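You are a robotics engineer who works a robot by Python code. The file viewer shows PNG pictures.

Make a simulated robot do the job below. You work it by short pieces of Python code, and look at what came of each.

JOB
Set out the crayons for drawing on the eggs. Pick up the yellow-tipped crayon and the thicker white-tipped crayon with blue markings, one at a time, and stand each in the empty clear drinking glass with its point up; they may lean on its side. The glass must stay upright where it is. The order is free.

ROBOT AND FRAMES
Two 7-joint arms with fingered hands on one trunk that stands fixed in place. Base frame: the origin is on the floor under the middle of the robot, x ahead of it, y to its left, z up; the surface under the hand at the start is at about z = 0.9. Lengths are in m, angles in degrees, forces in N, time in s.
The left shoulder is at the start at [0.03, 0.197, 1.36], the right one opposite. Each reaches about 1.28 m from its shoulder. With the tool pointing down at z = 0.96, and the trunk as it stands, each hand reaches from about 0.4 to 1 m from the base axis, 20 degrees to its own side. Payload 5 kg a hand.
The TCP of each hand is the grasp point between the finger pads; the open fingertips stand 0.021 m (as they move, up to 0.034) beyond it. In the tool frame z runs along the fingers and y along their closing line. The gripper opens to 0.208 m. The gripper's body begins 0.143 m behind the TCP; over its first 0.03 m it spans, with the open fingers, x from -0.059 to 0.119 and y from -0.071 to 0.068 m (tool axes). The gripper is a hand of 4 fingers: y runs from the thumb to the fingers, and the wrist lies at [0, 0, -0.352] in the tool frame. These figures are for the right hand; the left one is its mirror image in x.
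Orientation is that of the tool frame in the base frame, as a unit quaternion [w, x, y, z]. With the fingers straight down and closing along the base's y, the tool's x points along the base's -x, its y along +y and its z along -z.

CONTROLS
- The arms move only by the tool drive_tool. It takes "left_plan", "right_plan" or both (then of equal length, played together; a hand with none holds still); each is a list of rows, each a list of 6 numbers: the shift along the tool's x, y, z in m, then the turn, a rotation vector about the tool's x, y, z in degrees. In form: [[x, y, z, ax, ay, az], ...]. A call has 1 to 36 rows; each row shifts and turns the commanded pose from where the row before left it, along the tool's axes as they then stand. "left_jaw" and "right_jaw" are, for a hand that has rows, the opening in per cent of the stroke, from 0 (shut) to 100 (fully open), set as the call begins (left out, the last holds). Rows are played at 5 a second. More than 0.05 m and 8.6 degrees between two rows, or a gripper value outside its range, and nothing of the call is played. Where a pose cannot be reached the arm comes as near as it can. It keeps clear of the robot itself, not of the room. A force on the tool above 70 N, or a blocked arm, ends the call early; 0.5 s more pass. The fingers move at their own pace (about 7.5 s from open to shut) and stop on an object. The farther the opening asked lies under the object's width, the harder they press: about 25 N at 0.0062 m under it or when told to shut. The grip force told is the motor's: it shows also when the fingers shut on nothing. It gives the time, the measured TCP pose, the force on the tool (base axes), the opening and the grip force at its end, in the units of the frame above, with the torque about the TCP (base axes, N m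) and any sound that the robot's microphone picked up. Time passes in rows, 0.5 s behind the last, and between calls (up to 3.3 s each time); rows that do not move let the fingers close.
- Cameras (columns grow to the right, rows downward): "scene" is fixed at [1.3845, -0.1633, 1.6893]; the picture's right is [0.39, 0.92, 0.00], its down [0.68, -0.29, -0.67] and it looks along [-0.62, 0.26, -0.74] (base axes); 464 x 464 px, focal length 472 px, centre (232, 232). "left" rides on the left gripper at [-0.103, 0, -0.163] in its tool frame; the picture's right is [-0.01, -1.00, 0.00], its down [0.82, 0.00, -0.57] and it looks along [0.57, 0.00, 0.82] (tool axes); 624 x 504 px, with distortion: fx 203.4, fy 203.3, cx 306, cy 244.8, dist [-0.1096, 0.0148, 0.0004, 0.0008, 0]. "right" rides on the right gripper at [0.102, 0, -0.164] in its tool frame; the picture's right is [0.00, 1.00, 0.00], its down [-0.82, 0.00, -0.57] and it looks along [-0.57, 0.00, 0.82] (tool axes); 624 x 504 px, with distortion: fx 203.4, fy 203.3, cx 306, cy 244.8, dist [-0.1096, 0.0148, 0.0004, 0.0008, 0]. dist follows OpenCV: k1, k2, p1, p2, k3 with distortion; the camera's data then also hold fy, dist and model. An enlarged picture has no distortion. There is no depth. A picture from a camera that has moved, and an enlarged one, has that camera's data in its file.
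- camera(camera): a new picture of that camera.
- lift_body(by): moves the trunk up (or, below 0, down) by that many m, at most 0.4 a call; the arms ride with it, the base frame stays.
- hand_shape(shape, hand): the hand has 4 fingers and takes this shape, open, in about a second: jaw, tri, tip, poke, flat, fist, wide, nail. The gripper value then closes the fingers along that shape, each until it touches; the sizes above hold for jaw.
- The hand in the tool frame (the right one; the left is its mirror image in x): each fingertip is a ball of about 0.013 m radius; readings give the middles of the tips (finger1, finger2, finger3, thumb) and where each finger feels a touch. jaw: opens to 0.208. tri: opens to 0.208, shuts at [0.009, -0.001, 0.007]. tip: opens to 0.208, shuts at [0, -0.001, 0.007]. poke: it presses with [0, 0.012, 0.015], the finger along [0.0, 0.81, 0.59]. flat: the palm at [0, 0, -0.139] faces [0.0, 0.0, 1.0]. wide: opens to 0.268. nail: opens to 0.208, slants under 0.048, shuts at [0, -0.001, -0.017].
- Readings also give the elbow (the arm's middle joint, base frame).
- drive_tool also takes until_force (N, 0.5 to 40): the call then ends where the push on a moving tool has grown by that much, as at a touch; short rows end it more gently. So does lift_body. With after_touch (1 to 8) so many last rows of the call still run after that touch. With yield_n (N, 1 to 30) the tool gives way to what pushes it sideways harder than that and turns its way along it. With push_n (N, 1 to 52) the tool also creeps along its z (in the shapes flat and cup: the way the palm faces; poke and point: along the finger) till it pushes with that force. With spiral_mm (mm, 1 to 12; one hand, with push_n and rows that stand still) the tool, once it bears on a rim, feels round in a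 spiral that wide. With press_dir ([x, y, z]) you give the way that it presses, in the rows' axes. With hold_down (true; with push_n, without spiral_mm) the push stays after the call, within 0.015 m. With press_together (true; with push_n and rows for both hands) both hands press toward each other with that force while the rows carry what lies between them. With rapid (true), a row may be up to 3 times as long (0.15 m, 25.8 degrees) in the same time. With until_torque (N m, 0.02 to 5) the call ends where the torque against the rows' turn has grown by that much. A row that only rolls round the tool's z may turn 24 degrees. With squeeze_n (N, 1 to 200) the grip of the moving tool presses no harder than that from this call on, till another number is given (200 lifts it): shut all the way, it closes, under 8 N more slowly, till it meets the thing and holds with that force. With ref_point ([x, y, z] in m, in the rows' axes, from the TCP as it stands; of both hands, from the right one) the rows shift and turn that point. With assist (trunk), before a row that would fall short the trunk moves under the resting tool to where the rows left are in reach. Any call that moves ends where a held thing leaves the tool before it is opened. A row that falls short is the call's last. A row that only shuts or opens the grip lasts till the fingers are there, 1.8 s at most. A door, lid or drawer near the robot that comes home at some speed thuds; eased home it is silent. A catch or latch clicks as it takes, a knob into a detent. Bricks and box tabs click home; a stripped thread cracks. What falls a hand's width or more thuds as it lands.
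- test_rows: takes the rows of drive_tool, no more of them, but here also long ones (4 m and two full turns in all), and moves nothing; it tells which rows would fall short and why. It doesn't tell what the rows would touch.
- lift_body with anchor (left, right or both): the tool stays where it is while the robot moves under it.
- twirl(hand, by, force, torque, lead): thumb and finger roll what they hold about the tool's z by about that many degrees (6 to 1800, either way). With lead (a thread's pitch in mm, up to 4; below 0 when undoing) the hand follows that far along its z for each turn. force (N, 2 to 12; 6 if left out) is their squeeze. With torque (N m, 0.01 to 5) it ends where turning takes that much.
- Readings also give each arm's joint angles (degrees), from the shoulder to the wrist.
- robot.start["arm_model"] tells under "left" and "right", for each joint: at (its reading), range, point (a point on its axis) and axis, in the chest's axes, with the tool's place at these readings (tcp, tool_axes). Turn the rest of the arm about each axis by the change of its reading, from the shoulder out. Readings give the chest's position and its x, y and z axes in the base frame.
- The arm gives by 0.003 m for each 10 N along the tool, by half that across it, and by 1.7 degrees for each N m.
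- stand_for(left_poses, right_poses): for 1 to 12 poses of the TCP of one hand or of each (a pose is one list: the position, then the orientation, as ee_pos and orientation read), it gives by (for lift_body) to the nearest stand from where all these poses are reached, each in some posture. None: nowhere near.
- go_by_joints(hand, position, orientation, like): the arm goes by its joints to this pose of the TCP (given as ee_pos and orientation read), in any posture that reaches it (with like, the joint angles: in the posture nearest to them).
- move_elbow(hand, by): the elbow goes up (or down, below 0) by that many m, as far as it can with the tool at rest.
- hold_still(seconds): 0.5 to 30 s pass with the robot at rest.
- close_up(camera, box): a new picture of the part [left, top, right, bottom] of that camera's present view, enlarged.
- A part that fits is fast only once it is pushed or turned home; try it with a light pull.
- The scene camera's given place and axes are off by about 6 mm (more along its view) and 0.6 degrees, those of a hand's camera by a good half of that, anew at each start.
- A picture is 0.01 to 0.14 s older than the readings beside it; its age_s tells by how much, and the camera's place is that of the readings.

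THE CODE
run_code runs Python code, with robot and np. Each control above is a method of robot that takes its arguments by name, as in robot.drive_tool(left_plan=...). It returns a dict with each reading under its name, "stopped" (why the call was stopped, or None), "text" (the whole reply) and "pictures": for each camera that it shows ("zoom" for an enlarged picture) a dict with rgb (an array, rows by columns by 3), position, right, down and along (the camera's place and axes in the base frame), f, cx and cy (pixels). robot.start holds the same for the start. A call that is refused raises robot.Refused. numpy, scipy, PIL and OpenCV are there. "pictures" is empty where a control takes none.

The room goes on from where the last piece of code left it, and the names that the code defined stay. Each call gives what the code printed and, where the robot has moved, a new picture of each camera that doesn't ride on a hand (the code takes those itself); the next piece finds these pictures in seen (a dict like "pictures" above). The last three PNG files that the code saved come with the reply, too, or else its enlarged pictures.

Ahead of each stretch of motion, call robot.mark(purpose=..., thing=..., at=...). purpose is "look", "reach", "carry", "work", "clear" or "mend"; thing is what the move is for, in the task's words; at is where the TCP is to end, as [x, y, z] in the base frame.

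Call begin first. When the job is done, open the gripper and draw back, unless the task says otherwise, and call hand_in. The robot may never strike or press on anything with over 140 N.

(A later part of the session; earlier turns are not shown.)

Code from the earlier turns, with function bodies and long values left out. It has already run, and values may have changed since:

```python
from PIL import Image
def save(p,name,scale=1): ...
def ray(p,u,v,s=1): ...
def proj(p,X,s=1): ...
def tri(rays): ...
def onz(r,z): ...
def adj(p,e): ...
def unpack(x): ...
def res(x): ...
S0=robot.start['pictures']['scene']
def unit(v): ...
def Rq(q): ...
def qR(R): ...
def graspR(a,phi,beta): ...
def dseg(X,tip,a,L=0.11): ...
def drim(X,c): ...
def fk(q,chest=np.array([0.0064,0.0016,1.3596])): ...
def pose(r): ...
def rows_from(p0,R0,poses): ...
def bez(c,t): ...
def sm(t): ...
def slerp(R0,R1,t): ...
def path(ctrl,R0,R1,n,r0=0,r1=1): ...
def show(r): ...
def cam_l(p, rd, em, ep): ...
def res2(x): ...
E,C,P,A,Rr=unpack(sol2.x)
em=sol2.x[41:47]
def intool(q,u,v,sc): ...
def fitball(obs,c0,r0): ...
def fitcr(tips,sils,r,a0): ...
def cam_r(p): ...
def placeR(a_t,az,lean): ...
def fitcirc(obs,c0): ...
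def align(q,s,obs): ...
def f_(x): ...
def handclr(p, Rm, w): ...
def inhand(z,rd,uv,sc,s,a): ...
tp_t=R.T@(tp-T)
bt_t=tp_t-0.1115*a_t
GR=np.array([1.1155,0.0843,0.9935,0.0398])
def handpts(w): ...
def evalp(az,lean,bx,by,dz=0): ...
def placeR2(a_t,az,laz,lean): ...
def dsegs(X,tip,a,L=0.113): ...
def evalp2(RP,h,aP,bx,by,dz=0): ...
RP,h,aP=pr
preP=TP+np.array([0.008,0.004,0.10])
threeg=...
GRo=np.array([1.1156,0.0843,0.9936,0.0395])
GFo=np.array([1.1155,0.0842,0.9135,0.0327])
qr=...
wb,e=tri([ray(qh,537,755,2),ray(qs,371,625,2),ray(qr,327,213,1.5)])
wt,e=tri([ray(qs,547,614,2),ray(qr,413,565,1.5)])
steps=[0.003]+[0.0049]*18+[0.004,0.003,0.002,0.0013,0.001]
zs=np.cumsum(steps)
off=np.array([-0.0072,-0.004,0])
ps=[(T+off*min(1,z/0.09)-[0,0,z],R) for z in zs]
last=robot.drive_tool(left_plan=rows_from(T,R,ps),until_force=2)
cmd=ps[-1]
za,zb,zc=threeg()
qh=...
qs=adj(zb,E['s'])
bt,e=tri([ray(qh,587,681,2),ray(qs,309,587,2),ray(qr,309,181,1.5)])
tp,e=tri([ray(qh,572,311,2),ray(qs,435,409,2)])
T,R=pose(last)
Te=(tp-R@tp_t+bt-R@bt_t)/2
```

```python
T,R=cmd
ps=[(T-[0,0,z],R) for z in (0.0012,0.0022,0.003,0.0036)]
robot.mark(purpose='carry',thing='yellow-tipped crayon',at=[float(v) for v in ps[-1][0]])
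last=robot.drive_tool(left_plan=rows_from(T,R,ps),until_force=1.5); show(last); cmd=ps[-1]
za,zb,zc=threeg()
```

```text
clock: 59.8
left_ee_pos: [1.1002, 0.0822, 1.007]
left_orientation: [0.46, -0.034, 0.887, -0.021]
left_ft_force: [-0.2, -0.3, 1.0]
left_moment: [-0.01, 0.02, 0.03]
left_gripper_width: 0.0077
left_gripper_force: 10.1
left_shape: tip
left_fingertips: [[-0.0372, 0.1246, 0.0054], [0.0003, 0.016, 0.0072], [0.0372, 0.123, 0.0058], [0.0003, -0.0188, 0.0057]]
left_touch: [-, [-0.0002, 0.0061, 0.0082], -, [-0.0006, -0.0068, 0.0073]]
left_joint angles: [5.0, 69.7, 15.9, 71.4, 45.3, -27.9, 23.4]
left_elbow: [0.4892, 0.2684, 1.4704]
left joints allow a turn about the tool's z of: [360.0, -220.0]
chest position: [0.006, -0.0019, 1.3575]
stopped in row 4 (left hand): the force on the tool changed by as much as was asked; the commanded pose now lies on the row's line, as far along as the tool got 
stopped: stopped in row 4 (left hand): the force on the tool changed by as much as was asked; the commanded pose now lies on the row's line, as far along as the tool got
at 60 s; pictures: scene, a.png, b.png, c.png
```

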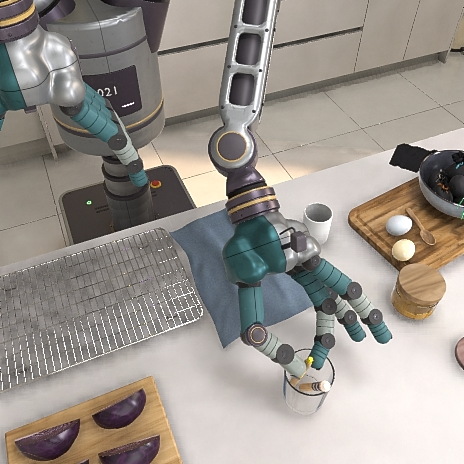

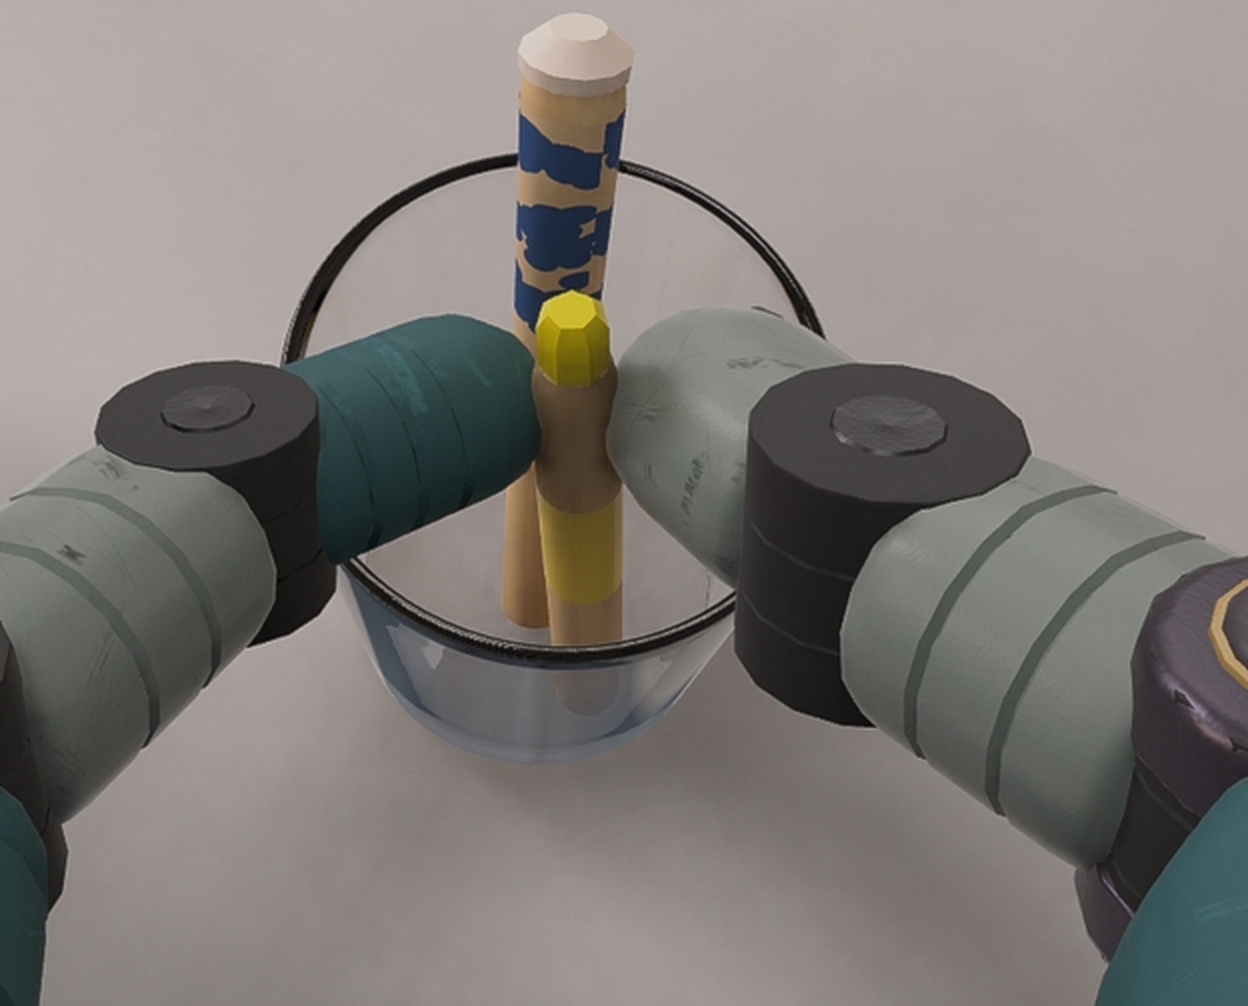

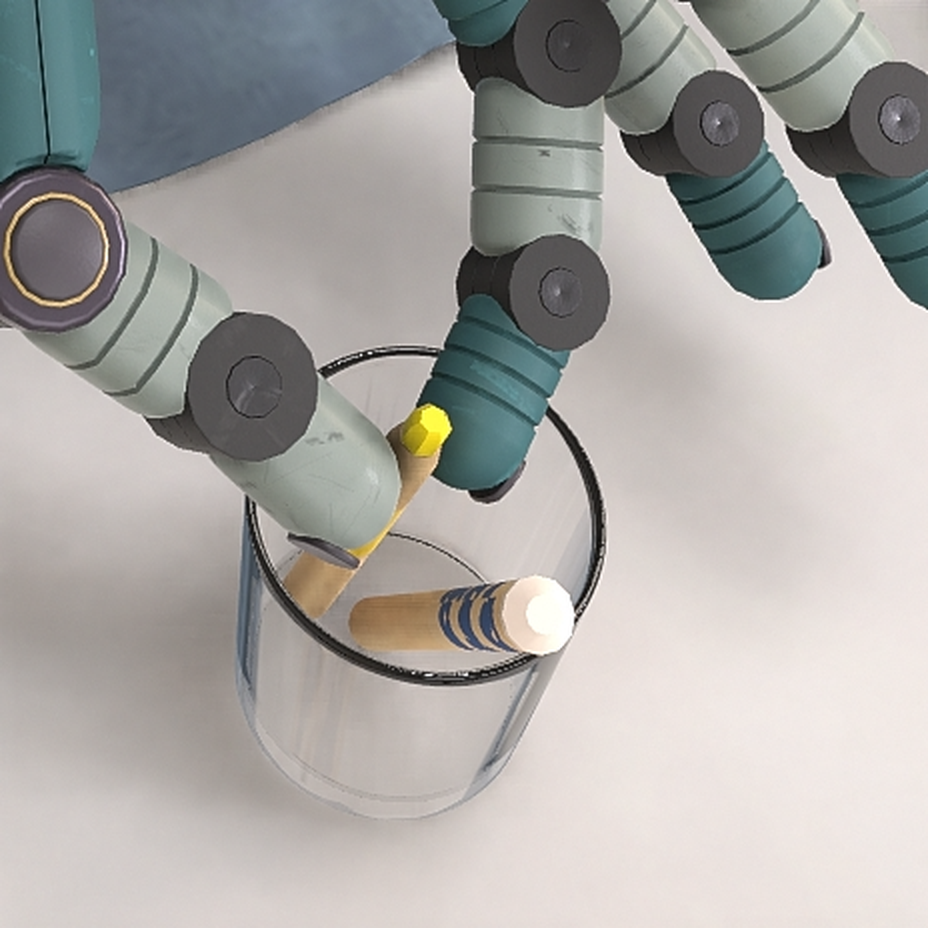

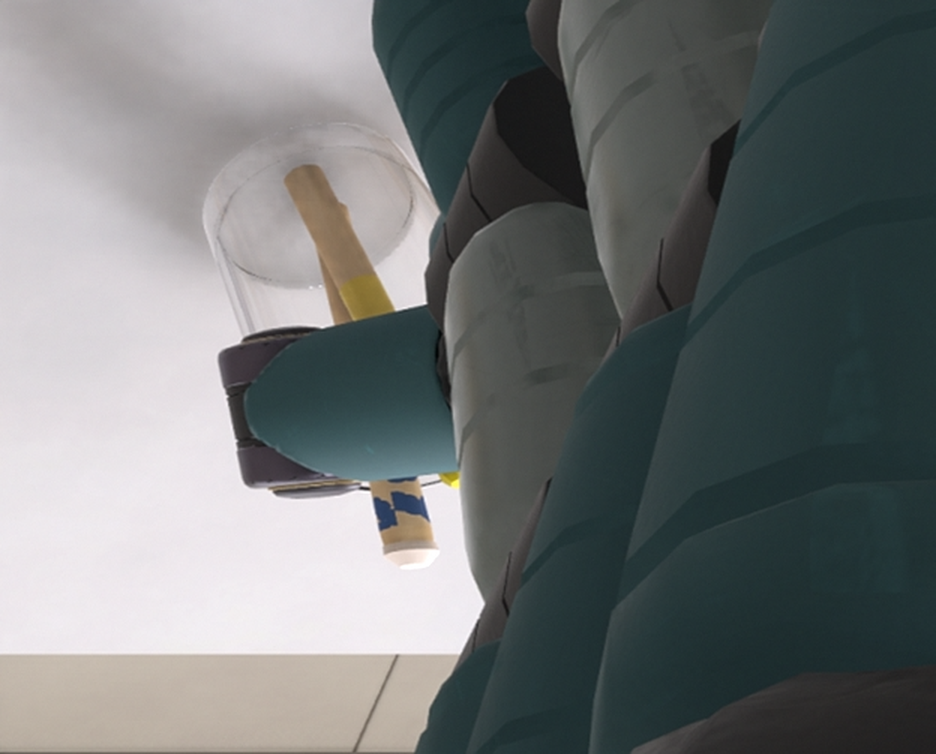

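```python
robot.mark(purpose='clear',thing='yellow-tipped crayon',at=last['left_ee_pos'])
last=robot.drive_tool(left_plan=[[0]*6]*2,left_jaw=10); show(last)
za,zb,zc=threeg()
```

```text
clock: 61.5
left_ee_pos: [1.1003, 0.0825, 1.0075]
left_orientation: [0.46, -0.034, 0.887, -0.021]
left_ft_force: [-0.1, 0.4, 1.9]
left_mean force: [-0.02, -0.06, 0.99]
left_moment: [0.02, -0.01, -0.01]
left_gripper_width: 0.0218
left_gripper_force: 0.1
left_shape: tip
left_fingertips: [[-0.037, 0.1626, -0.0189], [0.0, 0.0233, 0.008], [0.0374, 0.1641, -0.0189], [0.0003, -0.0264, 0.0049]]
left_touch: [-, [0.0098, 0.0345, 0.0082], -, [0.0091, -0.0338, 0.0168]]
left_joint angles: [5.0, 69.7, 15.9, 71.4, 45.3, -28.0, 23.4]
left_elbow: [0.4892, 0.2684, 1.4704]
left joints allow a turn about the tool's z of: [360.0, -220.0]
chest position: [0.0059, -0.0019, 1.3576] 
stopped: None
at 62 s; pictures: scene, a.png, b.png, c.png
```

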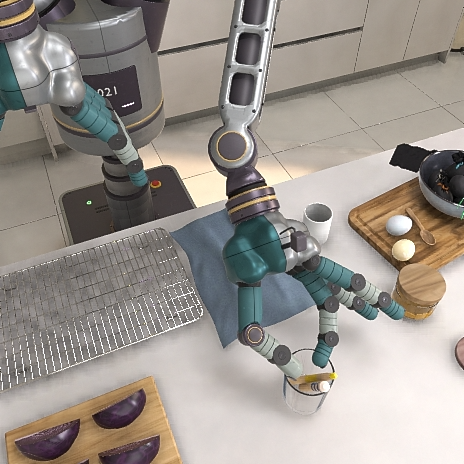

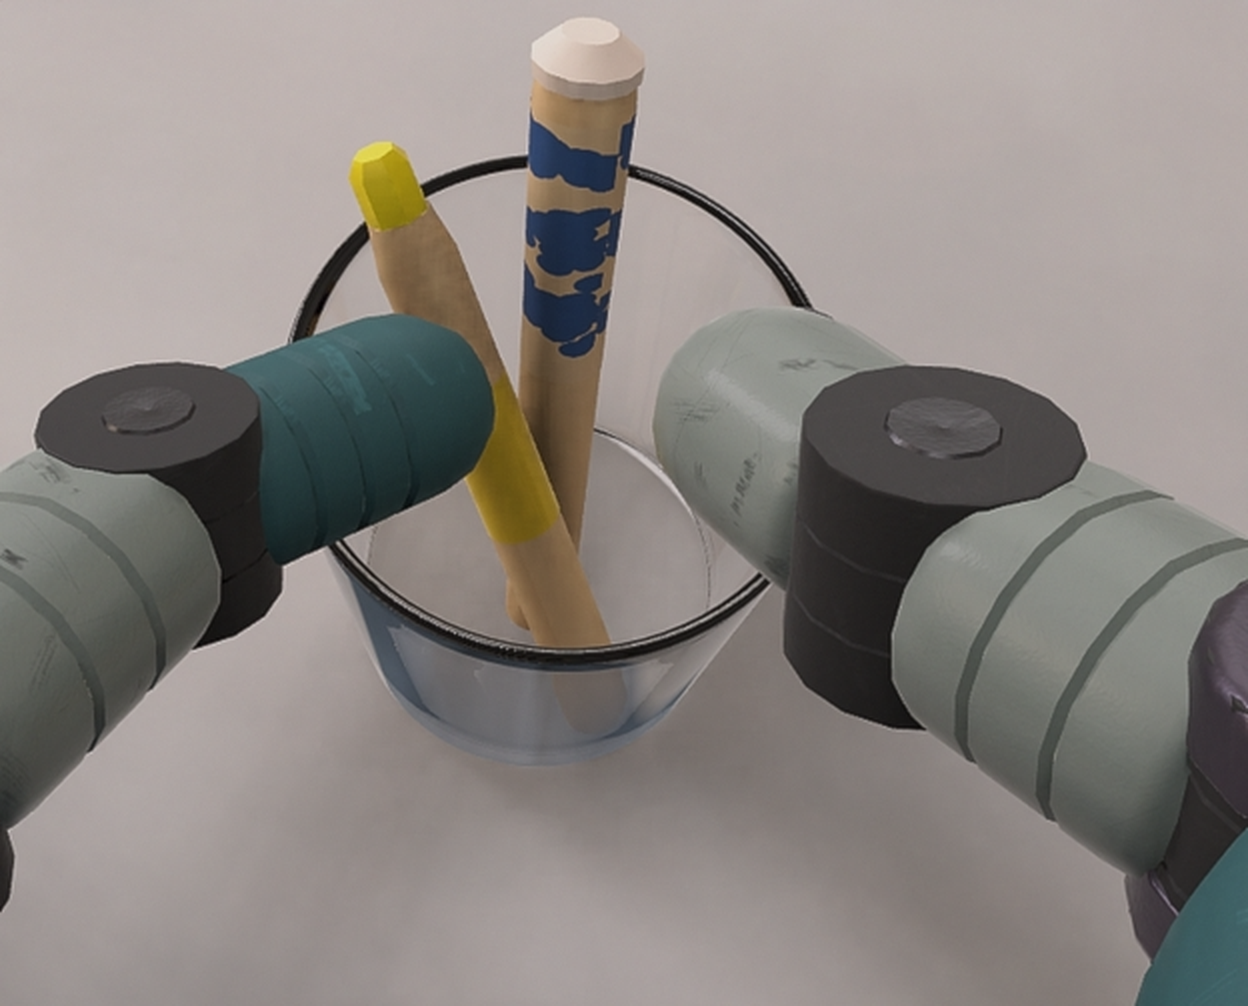

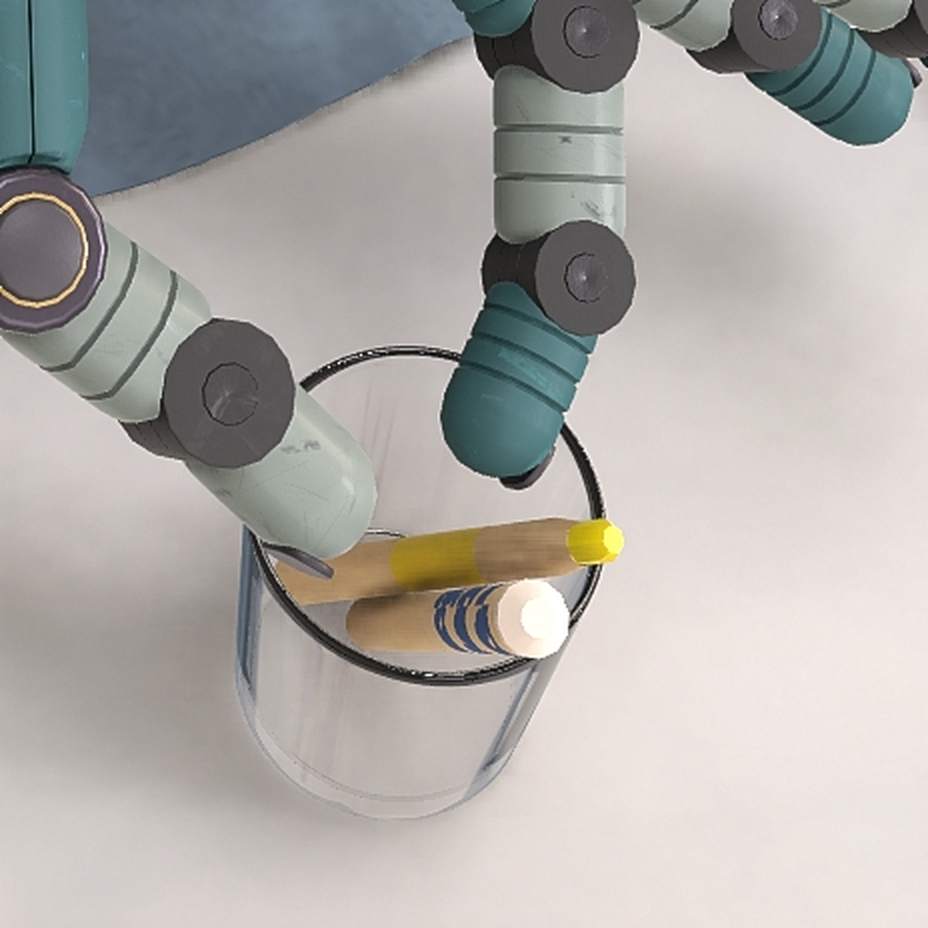

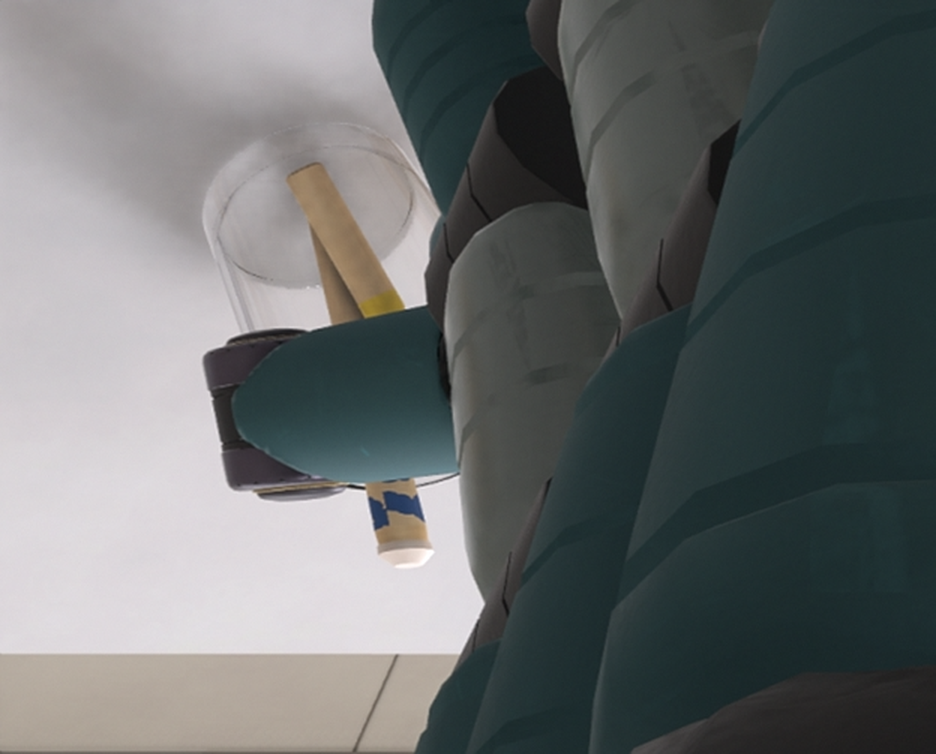

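```python
T,R=pose(last)
p1=T+[0,0,0.045]; p2=np.array([0.90,0.22,1.19]); R2=graspR(np.array([0,0,1.]),88,40)
robot.mark(purpose='clear',thing='yellow-tipped crayon and the glass',at=[float(v) for v in p2])
r1=rows_from(T,R,[(T+[0,0,z],R) for z in (0.002,0.007,0.016,0.029,0.045)])
r2=rows_from(p1,R,path([p1,p1+[-0.03,0,0.08],p2],R,R2,28))
t=robot.test_rows(left_plan=r1+r2)['text']; print(t)
last=robot.drive_tool(left_plan=r1); show(last)
if t.startswith('every row') and last['stopped'] is None and 'left_touch' not in last:
    last=robot.drive_tool(left_plan=r2,left_jaw=100); show(last)
zf=robot.close_up(camera='scene',box=[265,338,353,426])['pictures']['zoom']; save(zf,'zf.png',2)
zrf=robot.close_up(camera='right',box=[365,255,445,330])['pictures']['zoom']; save(zrf,'zrf.png',1.5)
Lf=robot.camera(camera='left')['pictures']['left']; u,v=proj(Lf,[1.12,0.085,0.97])[0]
zlf=robot.close_up(camera='left',box=[int(u-45),int(v-40),int(u+45),int(v+40)])['pictures']['zoom']; save(zlf,'zlf.png',1.5)
```

```text
every row is in reach
left fingertips at the last pose, as now bent (base frame): [[0.921, 0.383, 1.228], [0.906, 0.243, 1.183], [0.864, 0.385, 1.18], [0.902, 0.194, 1.186]]
clock: 63.1
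left_ee_pos: [1.1006, 0.0832, 1.0518]
left_orientation: [0.46, -0.034, 0.887, -0.021]
left_ft_force: [0.3, -0.1, 0.7]
left_moment: [0.01, -0.03, 0.0]
left_gripper_width: 0.0203
left_gripper_force: 0.1
left_shape: tip
left_fingertips: [[-0.0374, 0.1643, -0.0201], [0.0, 0.0233, 0.008], [0.0374, 0.1641, -0.0189], [0.0006, -0.0258, 0.0055]]
left_joint angles: [3.3, 65.6, 14.6, 73.0, 51.0, -26.8, 20.1]
left_elbow: [0.4834, 0.2667, 1.5045]
left joints allow a turn about the tool's z of: [360.0, -220.0]
chest position: [0.0058, -0.0021, 1.3575] 
stopped: None
clock: 69.6
left_ee_pos: [0.8999, 0.2194, 1.1888]
left_orientation: [0.341, 0.012, 0.94, -0.006]
left_ft_force: [-0.1, -0.4, 0.2]
left_moment: [0.01, -0.04, 0.04]
left_gripper_width: 0.2073
left_gripper_force: 0.1
left_shape: tip
left_fingertips: [[-0.0374, 0.1643, -0.0201], [0.0006, 0.1175, 0.0091], [0.0374, 0.1641, -0.0189], [-0.0004, -0.1186, 0.0063]]
left_joint angles: [9.6, 32.7, 13.7, 102.0, 98.2, -21.1, -26.6]
left_elbow: [0.3222, 0.3646, 1.7032]
left joints allow a turn about the tool's z of: [140.0, -250.0]
chest position: [0.0062, 0.0007, 1.3588] 
stopped: None
at 70 s; pictures: scene, zf.png, zrf.png, zlf.png
```

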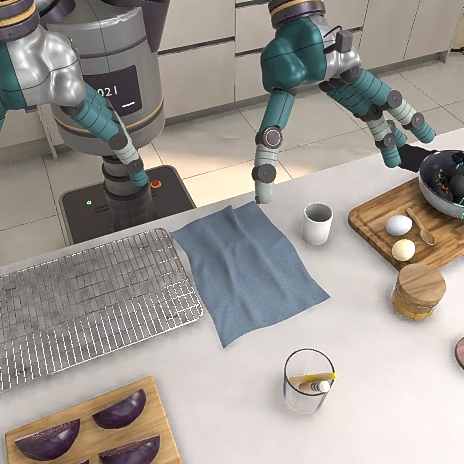

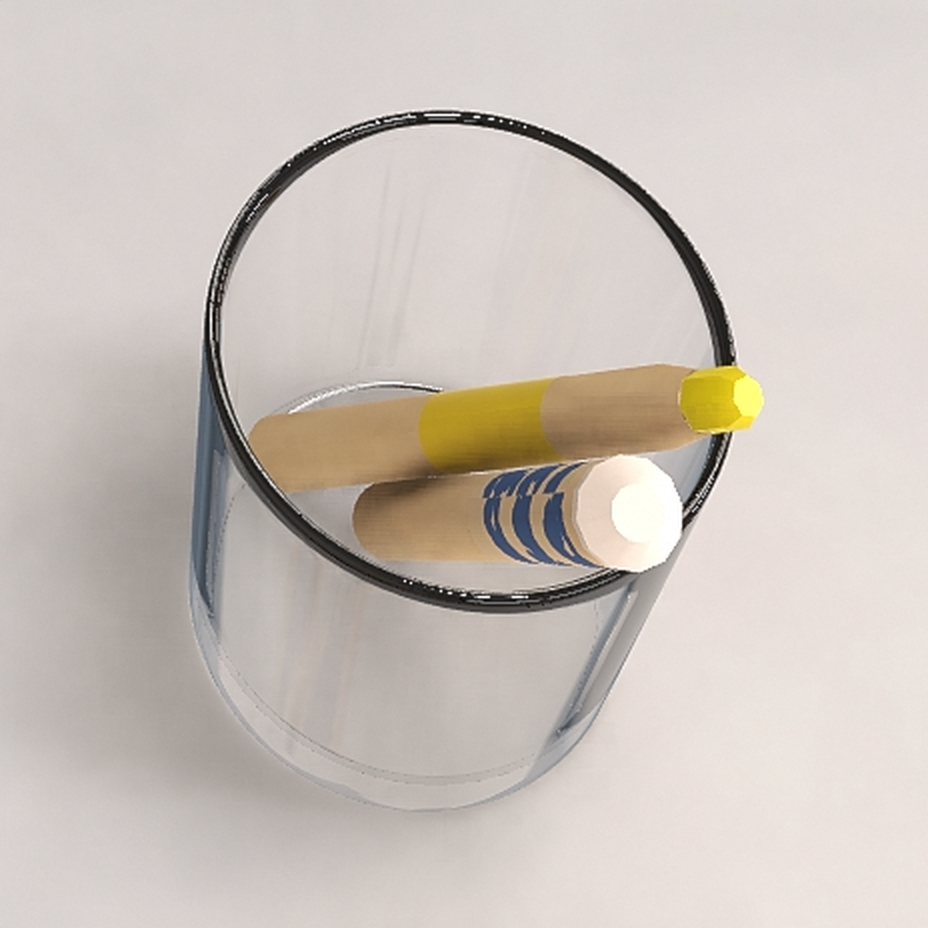

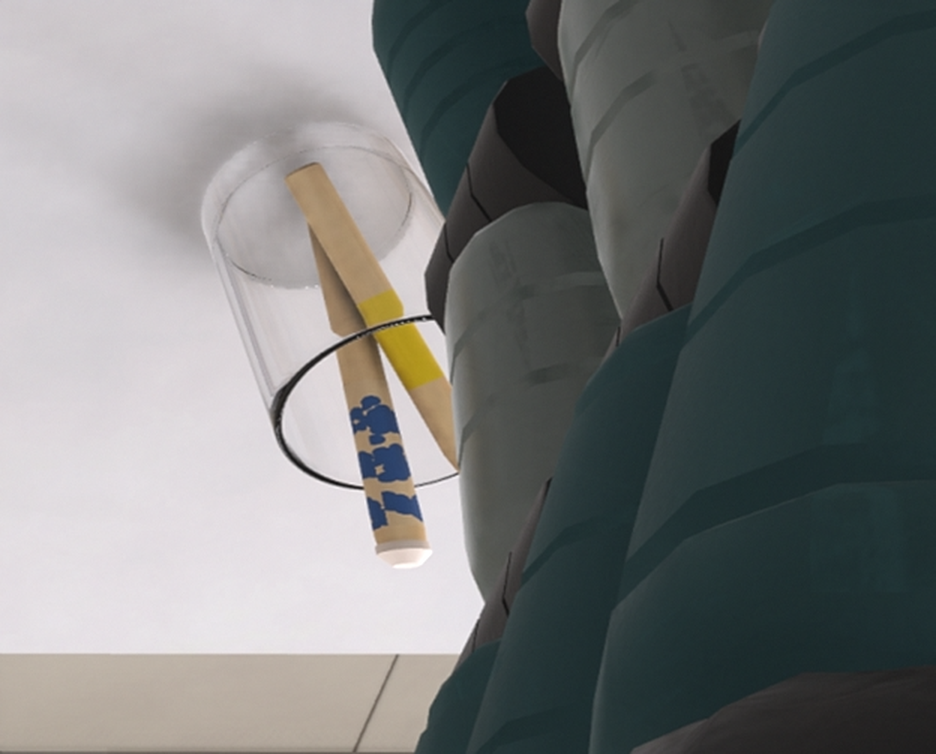

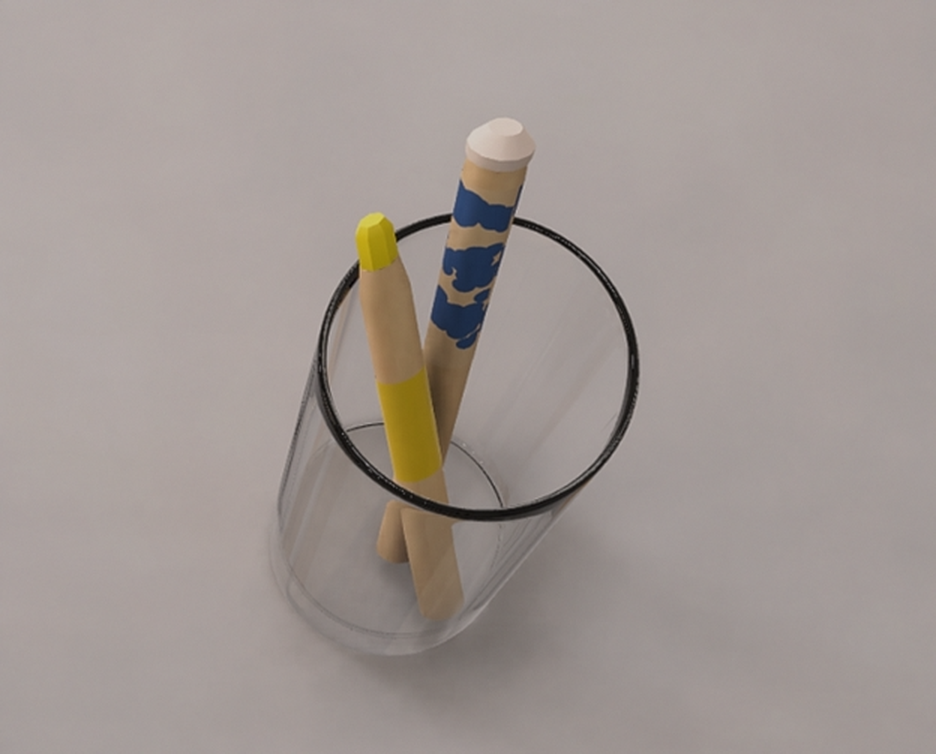

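```python
qh=cam_l(zlf,last,em,np.zeros(6)); qs=adj(zf,E['s'])
yt=tri([ray(qh,373,218,1.5),ray(qs,748,397,2)])[0]; yb=tri([ray(qs,283,453,2),ray(qr,305,172,1.5)])[0]
wt=tri([ray(qh,505,127,1.5),ray(qs,640,513,2),ray(qr,405,564,1.5)])[0]; wb=tri([ray(qh,395,548,1.5),ray(qs,385,521,2)])[0]
for n,t_,b_ in(('yellow',yt,yb),('white',wt,wb)): print(n,t_,b_,np.degrees(np.arccos(unit(t_-b_)[2])))
Image.fromarray(np.hstack([S0['rgb'],seen['scene']['rgb']])).resize((1392,696),Image.LANCZOS).save('cmp.png')
```

```text
yellow [1.1427 0.1123 1.0081] [1.0905 0.0739 0.9173] 35.56314084815229
white [1.1558 0.084  1.0202] [1.1067 0.0843 0.9168] 25.377127846952696
at 70 s; pictures: cmp.png
```

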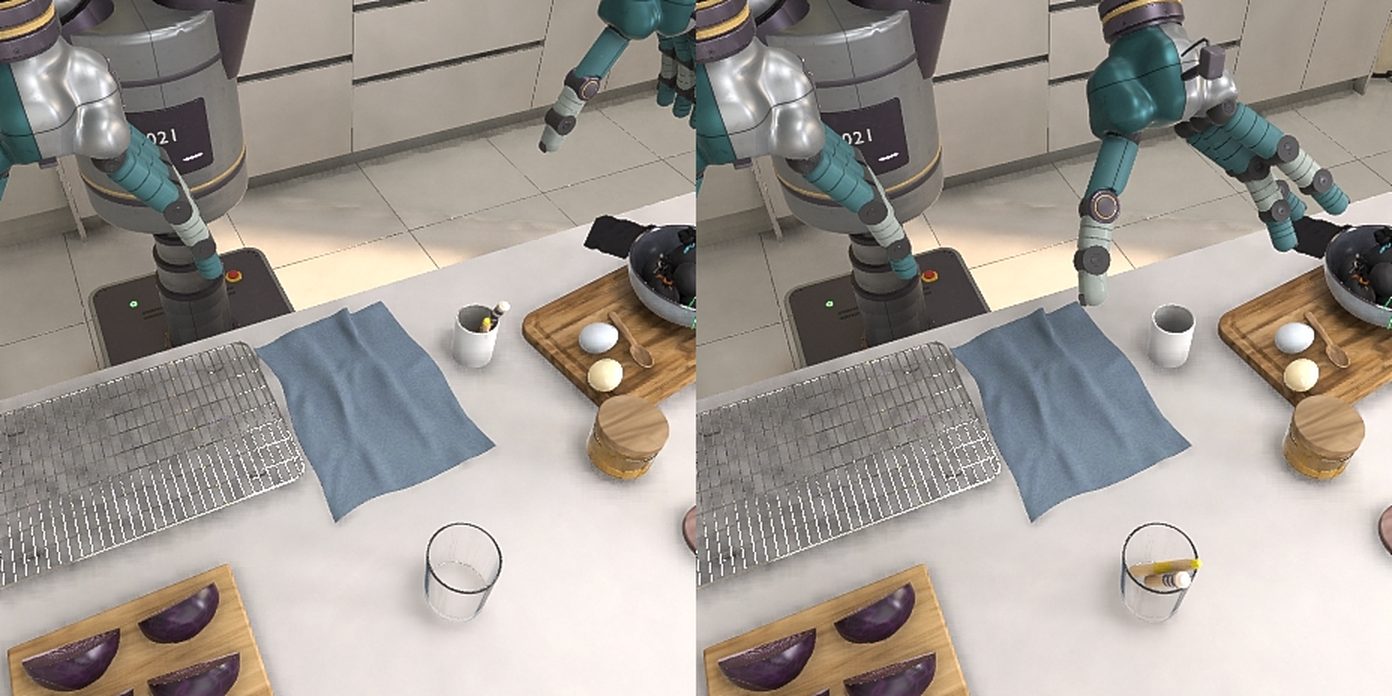

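Request:
hand_in()

```text
Handed in.
```

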